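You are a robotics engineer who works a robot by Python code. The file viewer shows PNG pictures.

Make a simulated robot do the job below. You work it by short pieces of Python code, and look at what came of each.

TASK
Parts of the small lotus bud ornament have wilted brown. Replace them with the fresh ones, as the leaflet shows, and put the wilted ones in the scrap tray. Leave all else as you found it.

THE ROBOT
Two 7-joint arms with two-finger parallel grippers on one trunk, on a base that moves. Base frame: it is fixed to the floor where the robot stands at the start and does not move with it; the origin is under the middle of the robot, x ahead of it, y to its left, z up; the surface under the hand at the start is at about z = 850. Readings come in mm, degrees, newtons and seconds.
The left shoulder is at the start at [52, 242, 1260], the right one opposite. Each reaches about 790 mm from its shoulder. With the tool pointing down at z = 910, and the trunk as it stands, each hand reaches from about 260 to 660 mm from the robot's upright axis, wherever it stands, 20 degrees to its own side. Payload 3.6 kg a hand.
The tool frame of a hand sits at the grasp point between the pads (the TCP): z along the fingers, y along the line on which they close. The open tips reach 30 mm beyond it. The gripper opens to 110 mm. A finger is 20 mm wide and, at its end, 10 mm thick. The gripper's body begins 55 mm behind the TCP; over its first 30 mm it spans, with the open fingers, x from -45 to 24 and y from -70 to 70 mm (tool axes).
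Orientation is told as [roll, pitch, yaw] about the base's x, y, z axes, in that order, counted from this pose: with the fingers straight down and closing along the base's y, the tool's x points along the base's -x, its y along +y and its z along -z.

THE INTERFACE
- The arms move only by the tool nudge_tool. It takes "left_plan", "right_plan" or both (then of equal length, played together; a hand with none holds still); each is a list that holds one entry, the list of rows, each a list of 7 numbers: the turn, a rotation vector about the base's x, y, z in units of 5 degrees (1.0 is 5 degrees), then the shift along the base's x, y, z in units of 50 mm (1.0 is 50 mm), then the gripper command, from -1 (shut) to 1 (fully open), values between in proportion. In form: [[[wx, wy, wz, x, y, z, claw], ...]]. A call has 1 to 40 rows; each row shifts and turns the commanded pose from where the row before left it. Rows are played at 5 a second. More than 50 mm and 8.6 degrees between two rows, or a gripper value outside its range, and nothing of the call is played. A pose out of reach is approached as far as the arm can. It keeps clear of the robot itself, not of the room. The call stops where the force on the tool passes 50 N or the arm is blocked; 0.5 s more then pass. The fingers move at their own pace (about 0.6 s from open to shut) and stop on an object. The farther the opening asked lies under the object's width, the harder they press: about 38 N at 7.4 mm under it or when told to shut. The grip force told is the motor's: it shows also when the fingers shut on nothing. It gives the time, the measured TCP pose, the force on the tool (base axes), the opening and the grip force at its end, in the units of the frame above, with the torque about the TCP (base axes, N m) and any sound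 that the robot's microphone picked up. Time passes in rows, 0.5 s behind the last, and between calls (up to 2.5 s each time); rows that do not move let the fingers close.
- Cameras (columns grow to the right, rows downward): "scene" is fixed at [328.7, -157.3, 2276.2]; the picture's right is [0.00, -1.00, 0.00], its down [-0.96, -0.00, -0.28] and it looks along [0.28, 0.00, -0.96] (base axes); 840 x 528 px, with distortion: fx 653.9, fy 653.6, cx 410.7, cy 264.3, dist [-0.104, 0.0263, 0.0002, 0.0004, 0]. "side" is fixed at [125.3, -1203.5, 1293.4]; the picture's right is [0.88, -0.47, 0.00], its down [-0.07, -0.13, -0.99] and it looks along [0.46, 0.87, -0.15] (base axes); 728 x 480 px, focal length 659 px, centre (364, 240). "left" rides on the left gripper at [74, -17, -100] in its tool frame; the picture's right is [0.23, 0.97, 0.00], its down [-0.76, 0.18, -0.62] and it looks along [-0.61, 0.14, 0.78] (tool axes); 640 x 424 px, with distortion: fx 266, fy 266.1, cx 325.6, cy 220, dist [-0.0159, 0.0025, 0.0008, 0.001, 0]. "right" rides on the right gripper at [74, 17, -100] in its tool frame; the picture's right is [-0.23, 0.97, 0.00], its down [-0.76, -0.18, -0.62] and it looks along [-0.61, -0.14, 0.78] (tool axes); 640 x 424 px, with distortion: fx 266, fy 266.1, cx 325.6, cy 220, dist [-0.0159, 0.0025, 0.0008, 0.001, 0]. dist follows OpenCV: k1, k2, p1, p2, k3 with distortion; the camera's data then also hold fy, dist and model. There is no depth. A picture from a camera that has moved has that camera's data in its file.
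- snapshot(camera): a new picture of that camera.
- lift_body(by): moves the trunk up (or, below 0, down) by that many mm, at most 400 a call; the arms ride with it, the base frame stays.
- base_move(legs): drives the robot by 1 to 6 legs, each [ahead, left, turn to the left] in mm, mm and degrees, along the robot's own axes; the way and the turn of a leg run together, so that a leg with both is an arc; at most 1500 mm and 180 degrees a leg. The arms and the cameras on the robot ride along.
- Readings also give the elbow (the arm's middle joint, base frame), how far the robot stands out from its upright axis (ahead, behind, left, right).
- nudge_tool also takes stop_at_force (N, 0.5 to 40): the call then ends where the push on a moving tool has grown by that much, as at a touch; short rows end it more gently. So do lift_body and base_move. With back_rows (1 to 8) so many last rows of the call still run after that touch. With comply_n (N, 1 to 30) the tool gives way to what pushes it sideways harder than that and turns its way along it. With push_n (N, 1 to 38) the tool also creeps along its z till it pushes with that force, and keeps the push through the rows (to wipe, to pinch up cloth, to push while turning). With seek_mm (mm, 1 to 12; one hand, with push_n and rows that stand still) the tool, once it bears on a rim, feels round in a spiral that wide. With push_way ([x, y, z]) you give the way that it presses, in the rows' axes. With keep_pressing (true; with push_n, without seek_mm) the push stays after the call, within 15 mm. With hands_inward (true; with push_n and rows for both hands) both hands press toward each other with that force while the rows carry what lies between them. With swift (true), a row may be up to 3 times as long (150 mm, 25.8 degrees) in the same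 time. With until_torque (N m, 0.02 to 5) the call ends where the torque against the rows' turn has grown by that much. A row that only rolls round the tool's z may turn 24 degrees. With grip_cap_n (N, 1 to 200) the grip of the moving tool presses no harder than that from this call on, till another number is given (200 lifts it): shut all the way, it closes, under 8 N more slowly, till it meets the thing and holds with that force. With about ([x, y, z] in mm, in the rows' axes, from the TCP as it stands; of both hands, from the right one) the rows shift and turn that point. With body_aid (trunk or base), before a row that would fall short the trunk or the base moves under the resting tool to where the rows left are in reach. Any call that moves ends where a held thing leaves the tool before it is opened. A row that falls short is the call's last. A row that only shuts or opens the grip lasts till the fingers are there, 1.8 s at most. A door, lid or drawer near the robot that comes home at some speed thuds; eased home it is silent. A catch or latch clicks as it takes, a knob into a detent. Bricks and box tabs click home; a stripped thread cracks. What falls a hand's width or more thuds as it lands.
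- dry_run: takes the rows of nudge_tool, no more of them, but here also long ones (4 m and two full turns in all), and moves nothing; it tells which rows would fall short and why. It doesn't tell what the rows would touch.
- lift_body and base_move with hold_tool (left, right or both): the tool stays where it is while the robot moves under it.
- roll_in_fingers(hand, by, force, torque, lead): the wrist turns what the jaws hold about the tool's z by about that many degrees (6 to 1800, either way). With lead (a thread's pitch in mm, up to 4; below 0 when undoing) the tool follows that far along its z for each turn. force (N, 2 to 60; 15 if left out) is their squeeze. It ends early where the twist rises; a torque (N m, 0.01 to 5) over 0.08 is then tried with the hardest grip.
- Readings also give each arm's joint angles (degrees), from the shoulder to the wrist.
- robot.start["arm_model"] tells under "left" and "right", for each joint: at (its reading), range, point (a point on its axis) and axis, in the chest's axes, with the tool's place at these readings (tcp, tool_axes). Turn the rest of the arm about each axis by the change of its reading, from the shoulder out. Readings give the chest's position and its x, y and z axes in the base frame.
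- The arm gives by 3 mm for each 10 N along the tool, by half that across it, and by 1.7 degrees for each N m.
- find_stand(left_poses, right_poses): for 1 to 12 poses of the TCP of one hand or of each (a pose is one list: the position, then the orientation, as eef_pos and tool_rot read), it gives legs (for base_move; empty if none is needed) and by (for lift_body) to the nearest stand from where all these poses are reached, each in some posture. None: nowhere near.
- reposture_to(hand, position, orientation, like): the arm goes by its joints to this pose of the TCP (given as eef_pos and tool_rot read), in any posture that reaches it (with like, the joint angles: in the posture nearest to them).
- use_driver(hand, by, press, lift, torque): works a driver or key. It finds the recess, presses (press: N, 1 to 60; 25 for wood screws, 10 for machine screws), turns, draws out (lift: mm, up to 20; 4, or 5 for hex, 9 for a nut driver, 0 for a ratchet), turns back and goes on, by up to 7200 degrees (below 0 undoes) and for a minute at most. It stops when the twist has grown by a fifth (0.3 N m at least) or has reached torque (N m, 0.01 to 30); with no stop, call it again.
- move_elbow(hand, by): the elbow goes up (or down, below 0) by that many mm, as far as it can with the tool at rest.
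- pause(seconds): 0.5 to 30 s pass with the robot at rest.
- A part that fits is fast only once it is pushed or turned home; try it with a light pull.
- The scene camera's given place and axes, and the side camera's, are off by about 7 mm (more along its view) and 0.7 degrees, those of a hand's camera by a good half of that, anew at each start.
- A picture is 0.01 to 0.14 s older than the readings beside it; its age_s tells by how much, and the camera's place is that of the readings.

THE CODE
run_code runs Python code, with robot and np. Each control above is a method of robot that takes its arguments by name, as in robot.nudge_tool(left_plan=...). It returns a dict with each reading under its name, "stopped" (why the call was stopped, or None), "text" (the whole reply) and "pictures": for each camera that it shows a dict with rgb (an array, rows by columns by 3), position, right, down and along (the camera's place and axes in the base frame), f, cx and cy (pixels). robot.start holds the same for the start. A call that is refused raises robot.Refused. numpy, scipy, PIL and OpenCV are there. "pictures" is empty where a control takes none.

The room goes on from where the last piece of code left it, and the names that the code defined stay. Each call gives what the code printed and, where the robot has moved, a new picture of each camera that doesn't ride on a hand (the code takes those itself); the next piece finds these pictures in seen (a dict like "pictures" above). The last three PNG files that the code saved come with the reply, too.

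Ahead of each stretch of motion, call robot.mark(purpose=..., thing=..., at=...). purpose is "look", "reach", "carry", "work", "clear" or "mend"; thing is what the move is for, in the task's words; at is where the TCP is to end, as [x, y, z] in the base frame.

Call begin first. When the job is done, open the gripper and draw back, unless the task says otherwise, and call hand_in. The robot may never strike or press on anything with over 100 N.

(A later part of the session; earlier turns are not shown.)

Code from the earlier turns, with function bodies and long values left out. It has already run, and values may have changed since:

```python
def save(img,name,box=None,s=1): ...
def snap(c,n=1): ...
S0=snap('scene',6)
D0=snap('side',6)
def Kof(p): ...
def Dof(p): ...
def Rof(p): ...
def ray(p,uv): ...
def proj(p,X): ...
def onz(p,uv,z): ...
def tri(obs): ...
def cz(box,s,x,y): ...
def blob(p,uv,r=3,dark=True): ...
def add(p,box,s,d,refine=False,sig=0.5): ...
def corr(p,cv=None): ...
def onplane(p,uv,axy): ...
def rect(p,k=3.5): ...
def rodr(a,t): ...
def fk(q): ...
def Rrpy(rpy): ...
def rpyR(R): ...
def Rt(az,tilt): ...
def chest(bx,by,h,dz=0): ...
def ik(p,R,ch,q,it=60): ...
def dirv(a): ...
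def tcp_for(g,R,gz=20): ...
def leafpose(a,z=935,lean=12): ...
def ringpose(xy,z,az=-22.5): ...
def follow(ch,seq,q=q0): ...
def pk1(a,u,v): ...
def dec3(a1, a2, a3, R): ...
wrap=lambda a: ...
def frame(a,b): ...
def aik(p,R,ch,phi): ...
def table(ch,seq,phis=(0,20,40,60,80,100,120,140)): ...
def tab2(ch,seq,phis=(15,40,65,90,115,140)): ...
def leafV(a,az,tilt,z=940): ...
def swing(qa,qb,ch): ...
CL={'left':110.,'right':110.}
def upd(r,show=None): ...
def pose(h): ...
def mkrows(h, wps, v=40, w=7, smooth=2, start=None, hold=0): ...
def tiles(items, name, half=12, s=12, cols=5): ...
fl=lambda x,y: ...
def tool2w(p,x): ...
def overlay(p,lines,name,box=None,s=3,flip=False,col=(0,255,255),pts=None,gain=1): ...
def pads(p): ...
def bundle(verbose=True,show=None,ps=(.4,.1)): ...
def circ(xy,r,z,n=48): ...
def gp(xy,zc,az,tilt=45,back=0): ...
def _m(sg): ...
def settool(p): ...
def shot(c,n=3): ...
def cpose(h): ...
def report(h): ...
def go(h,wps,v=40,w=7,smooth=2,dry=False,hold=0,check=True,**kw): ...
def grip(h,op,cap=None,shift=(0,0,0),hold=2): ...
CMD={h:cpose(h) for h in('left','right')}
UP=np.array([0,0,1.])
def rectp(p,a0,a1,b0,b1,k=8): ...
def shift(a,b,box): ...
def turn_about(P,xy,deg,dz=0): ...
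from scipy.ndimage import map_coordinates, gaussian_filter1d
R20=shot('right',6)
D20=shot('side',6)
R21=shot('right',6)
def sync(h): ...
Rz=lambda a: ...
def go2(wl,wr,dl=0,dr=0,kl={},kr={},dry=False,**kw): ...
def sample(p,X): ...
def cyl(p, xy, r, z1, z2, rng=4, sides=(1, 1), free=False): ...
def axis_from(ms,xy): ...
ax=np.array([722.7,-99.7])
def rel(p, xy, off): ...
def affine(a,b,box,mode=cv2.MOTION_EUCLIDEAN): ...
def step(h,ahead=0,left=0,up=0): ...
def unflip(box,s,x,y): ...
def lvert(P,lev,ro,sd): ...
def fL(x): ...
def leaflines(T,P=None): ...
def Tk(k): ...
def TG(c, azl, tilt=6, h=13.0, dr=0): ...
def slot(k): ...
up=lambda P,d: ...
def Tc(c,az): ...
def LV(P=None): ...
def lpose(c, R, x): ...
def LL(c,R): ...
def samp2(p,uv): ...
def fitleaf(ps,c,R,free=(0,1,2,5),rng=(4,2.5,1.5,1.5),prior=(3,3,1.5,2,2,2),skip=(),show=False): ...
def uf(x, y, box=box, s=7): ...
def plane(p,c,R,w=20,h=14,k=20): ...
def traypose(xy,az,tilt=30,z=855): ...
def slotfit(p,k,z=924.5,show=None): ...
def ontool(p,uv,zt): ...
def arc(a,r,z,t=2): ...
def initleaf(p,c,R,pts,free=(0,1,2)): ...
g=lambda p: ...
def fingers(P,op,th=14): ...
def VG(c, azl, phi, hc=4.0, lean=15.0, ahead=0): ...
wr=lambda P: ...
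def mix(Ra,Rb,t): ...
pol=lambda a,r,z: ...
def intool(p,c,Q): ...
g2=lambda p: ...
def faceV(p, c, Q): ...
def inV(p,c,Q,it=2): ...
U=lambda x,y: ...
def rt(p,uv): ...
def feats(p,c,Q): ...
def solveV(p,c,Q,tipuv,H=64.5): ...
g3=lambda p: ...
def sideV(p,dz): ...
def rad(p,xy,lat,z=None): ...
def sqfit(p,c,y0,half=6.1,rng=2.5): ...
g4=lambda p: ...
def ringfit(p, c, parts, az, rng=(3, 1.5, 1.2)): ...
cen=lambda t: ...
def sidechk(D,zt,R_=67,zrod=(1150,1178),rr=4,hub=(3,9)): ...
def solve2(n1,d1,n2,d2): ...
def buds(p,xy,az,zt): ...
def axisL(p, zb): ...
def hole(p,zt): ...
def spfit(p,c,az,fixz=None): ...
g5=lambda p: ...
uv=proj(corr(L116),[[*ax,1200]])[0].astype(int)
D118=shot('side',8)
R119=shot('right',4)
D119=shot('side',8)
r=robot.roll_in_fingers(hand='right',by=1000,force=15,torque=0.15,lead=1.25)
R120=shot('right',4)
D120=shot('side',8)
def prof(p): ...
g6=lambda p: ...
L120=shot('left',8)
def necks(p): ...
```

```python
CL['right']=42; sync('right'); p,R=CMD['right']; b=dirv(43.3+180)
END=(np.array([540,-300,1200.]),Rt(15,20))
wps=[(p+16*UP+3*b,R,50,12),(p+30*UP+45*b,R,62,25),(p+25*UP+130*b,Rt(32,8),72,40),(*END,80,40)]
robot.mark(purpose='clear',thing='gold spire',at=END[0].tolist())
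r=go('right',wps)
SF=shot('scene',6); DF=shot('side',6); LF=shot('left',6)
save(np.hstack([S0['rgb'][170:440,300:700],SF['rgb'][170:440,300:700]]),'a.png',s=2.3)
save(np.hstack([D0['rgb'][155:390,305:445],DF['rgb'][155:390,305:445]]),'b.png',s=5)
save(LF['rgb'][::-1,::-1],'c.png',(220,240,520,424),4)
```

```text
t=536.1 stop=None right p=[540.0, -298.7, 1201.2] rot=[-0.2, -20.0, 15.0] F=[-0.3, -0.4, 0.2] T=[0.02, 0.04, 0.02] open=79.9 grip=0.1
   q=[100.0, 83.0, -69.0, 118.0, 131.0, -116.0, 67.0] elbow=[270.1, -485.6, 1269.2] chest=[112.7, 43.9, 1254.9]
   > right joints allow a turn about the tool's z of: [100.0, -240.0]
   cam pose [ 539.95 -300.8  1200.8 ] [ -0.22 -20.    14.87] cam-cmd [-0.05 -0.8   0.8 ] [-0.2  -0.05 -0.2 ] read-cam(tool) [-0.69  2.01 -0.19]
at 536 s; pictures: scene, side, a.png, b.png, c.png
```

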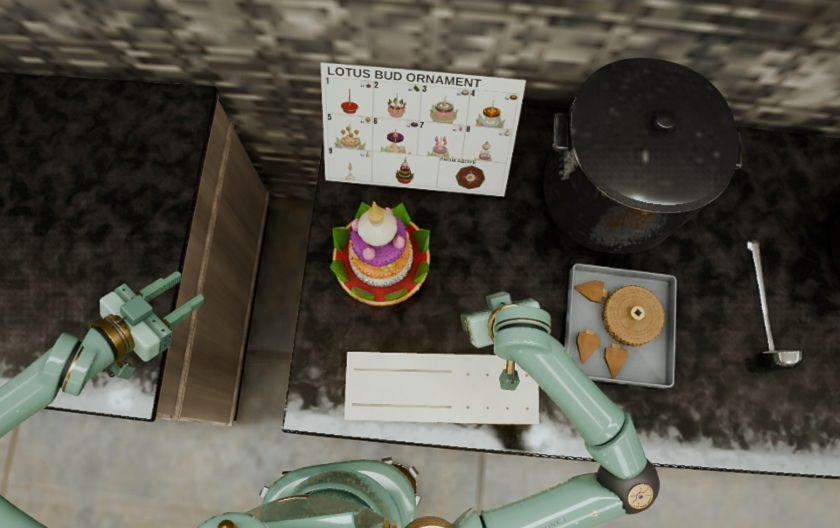

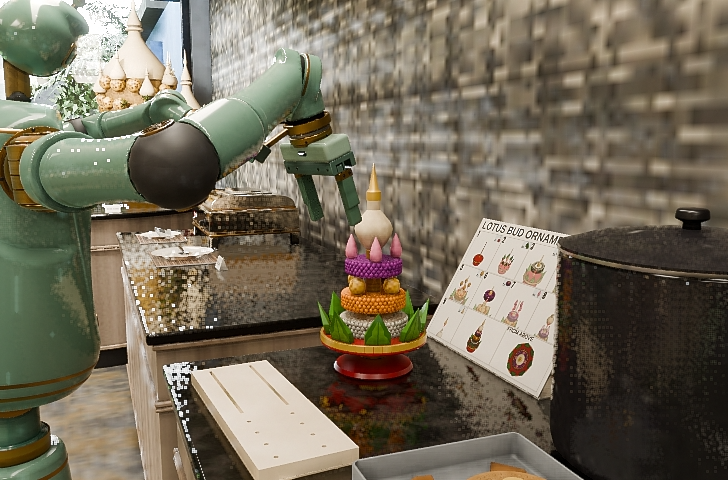

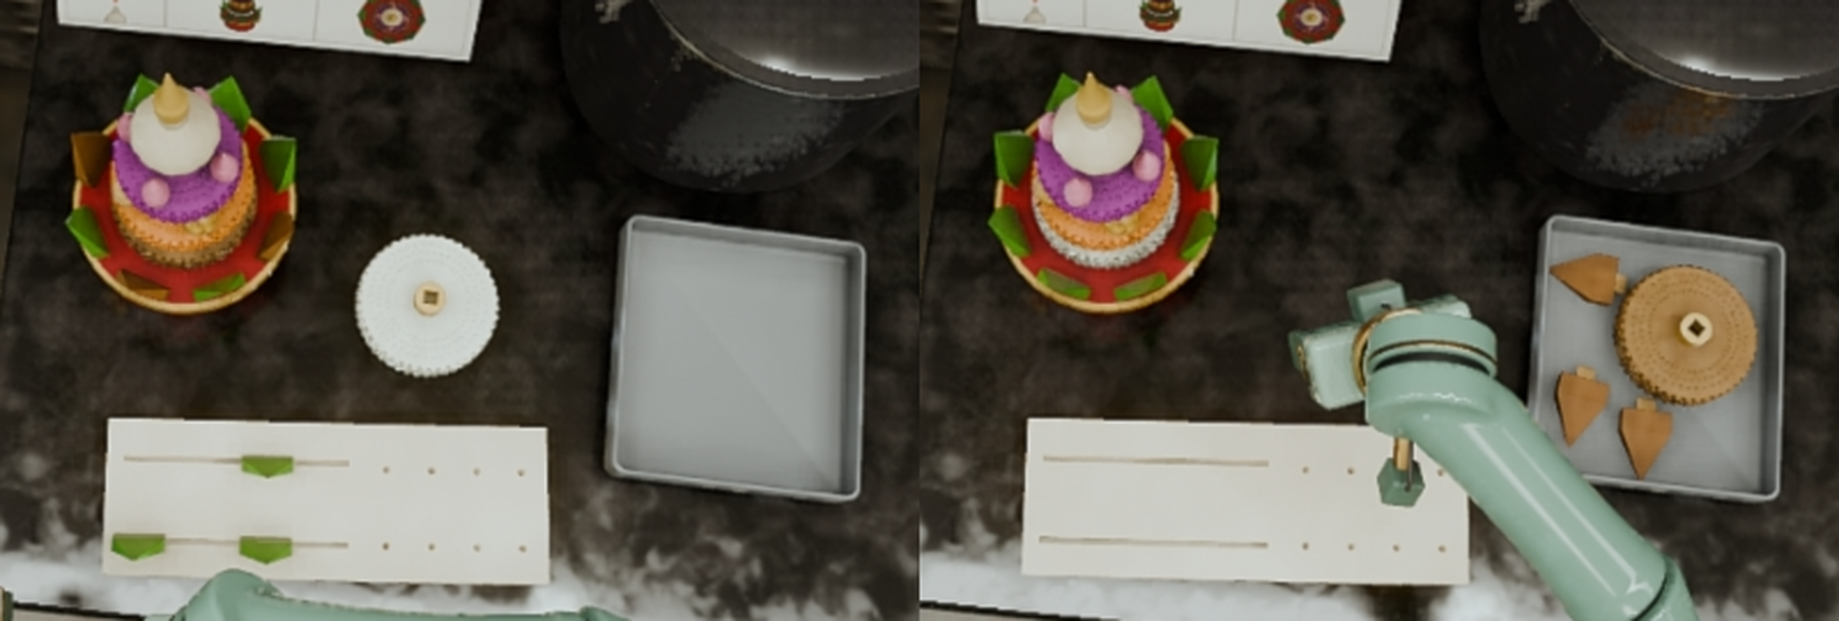

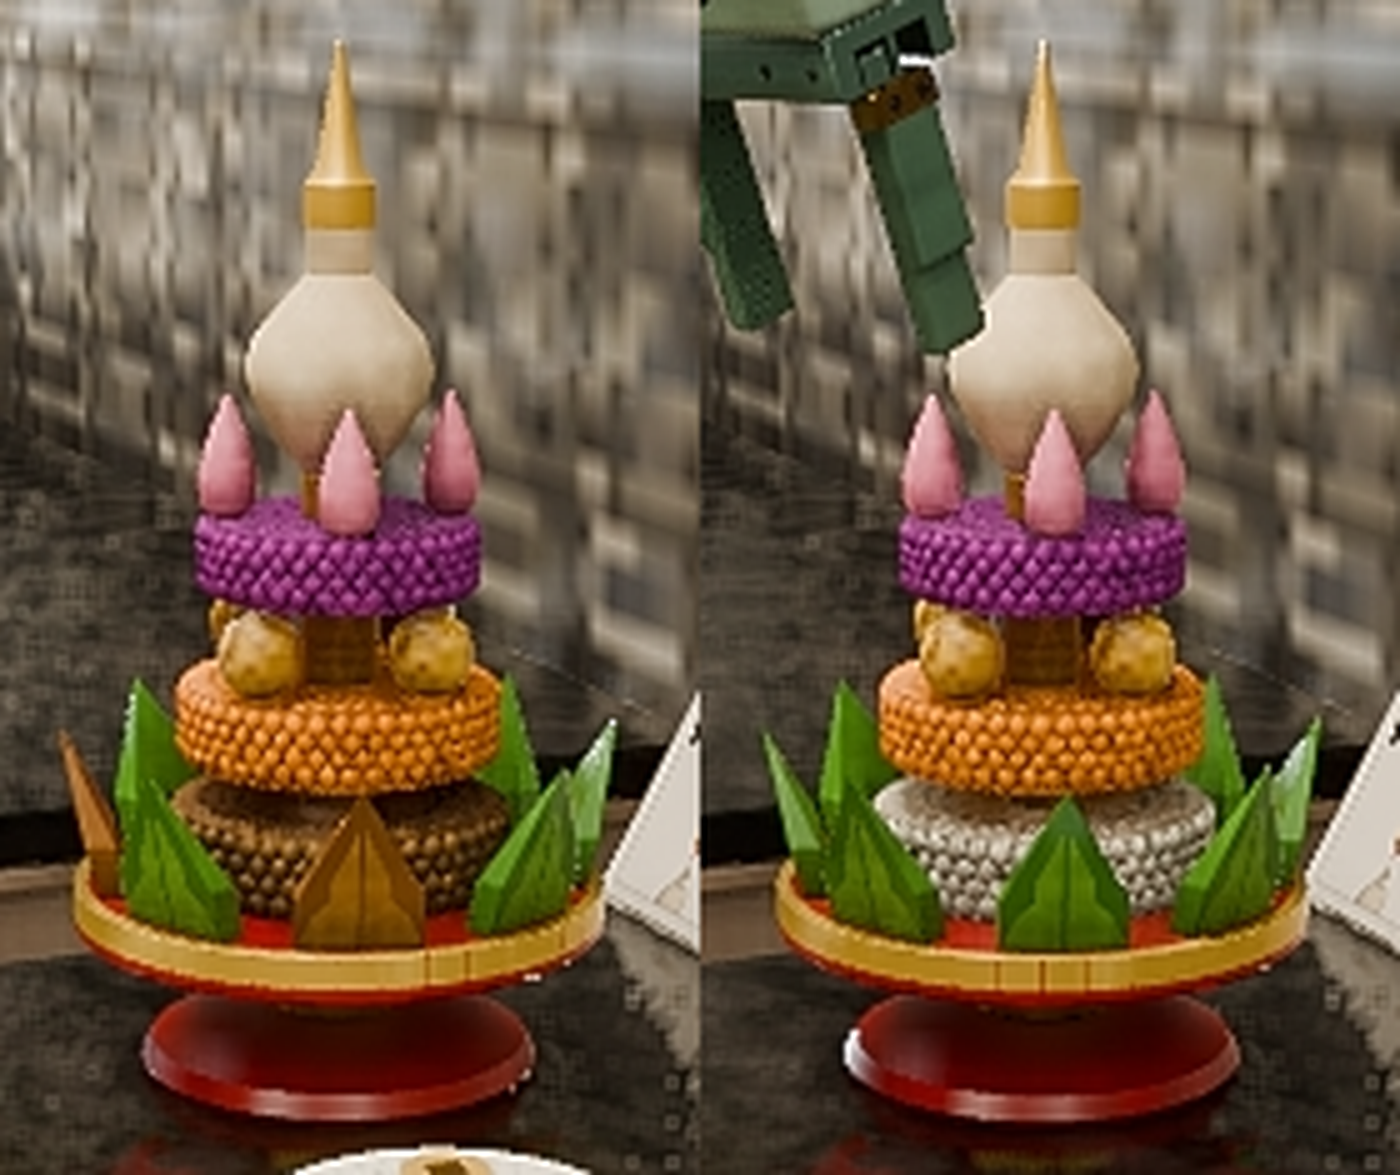

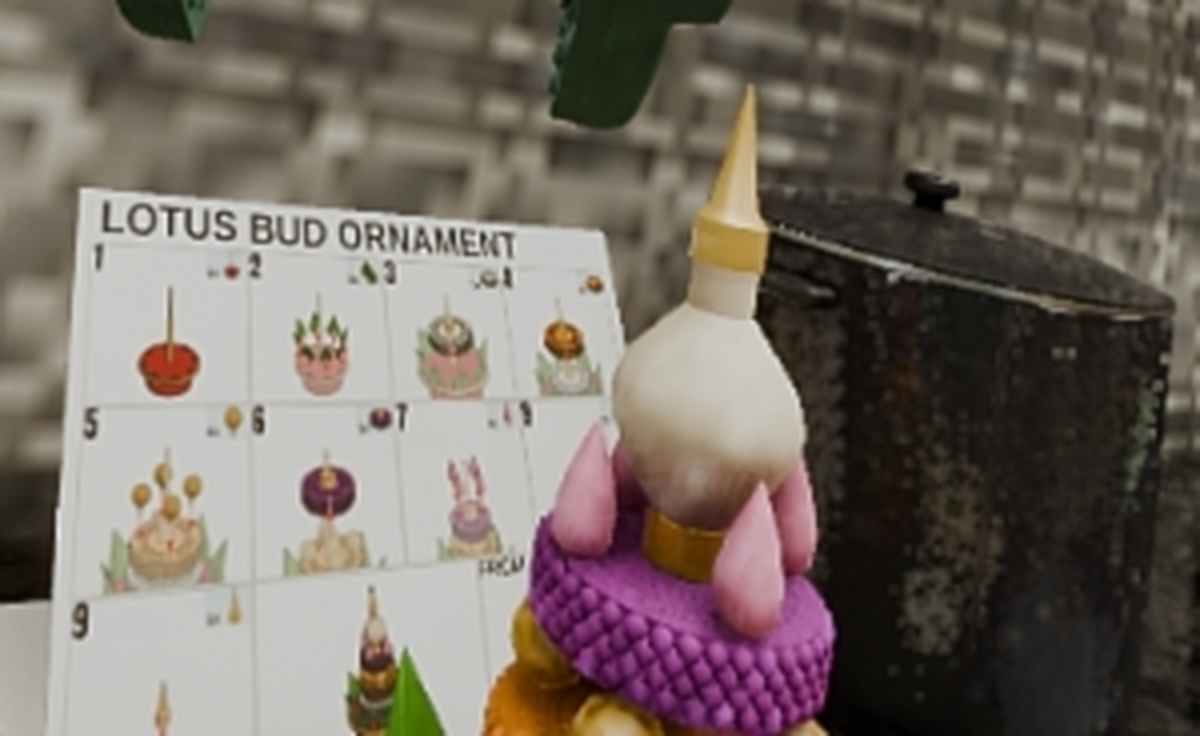

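Request:
hand_in()

```text
Handed in.
```

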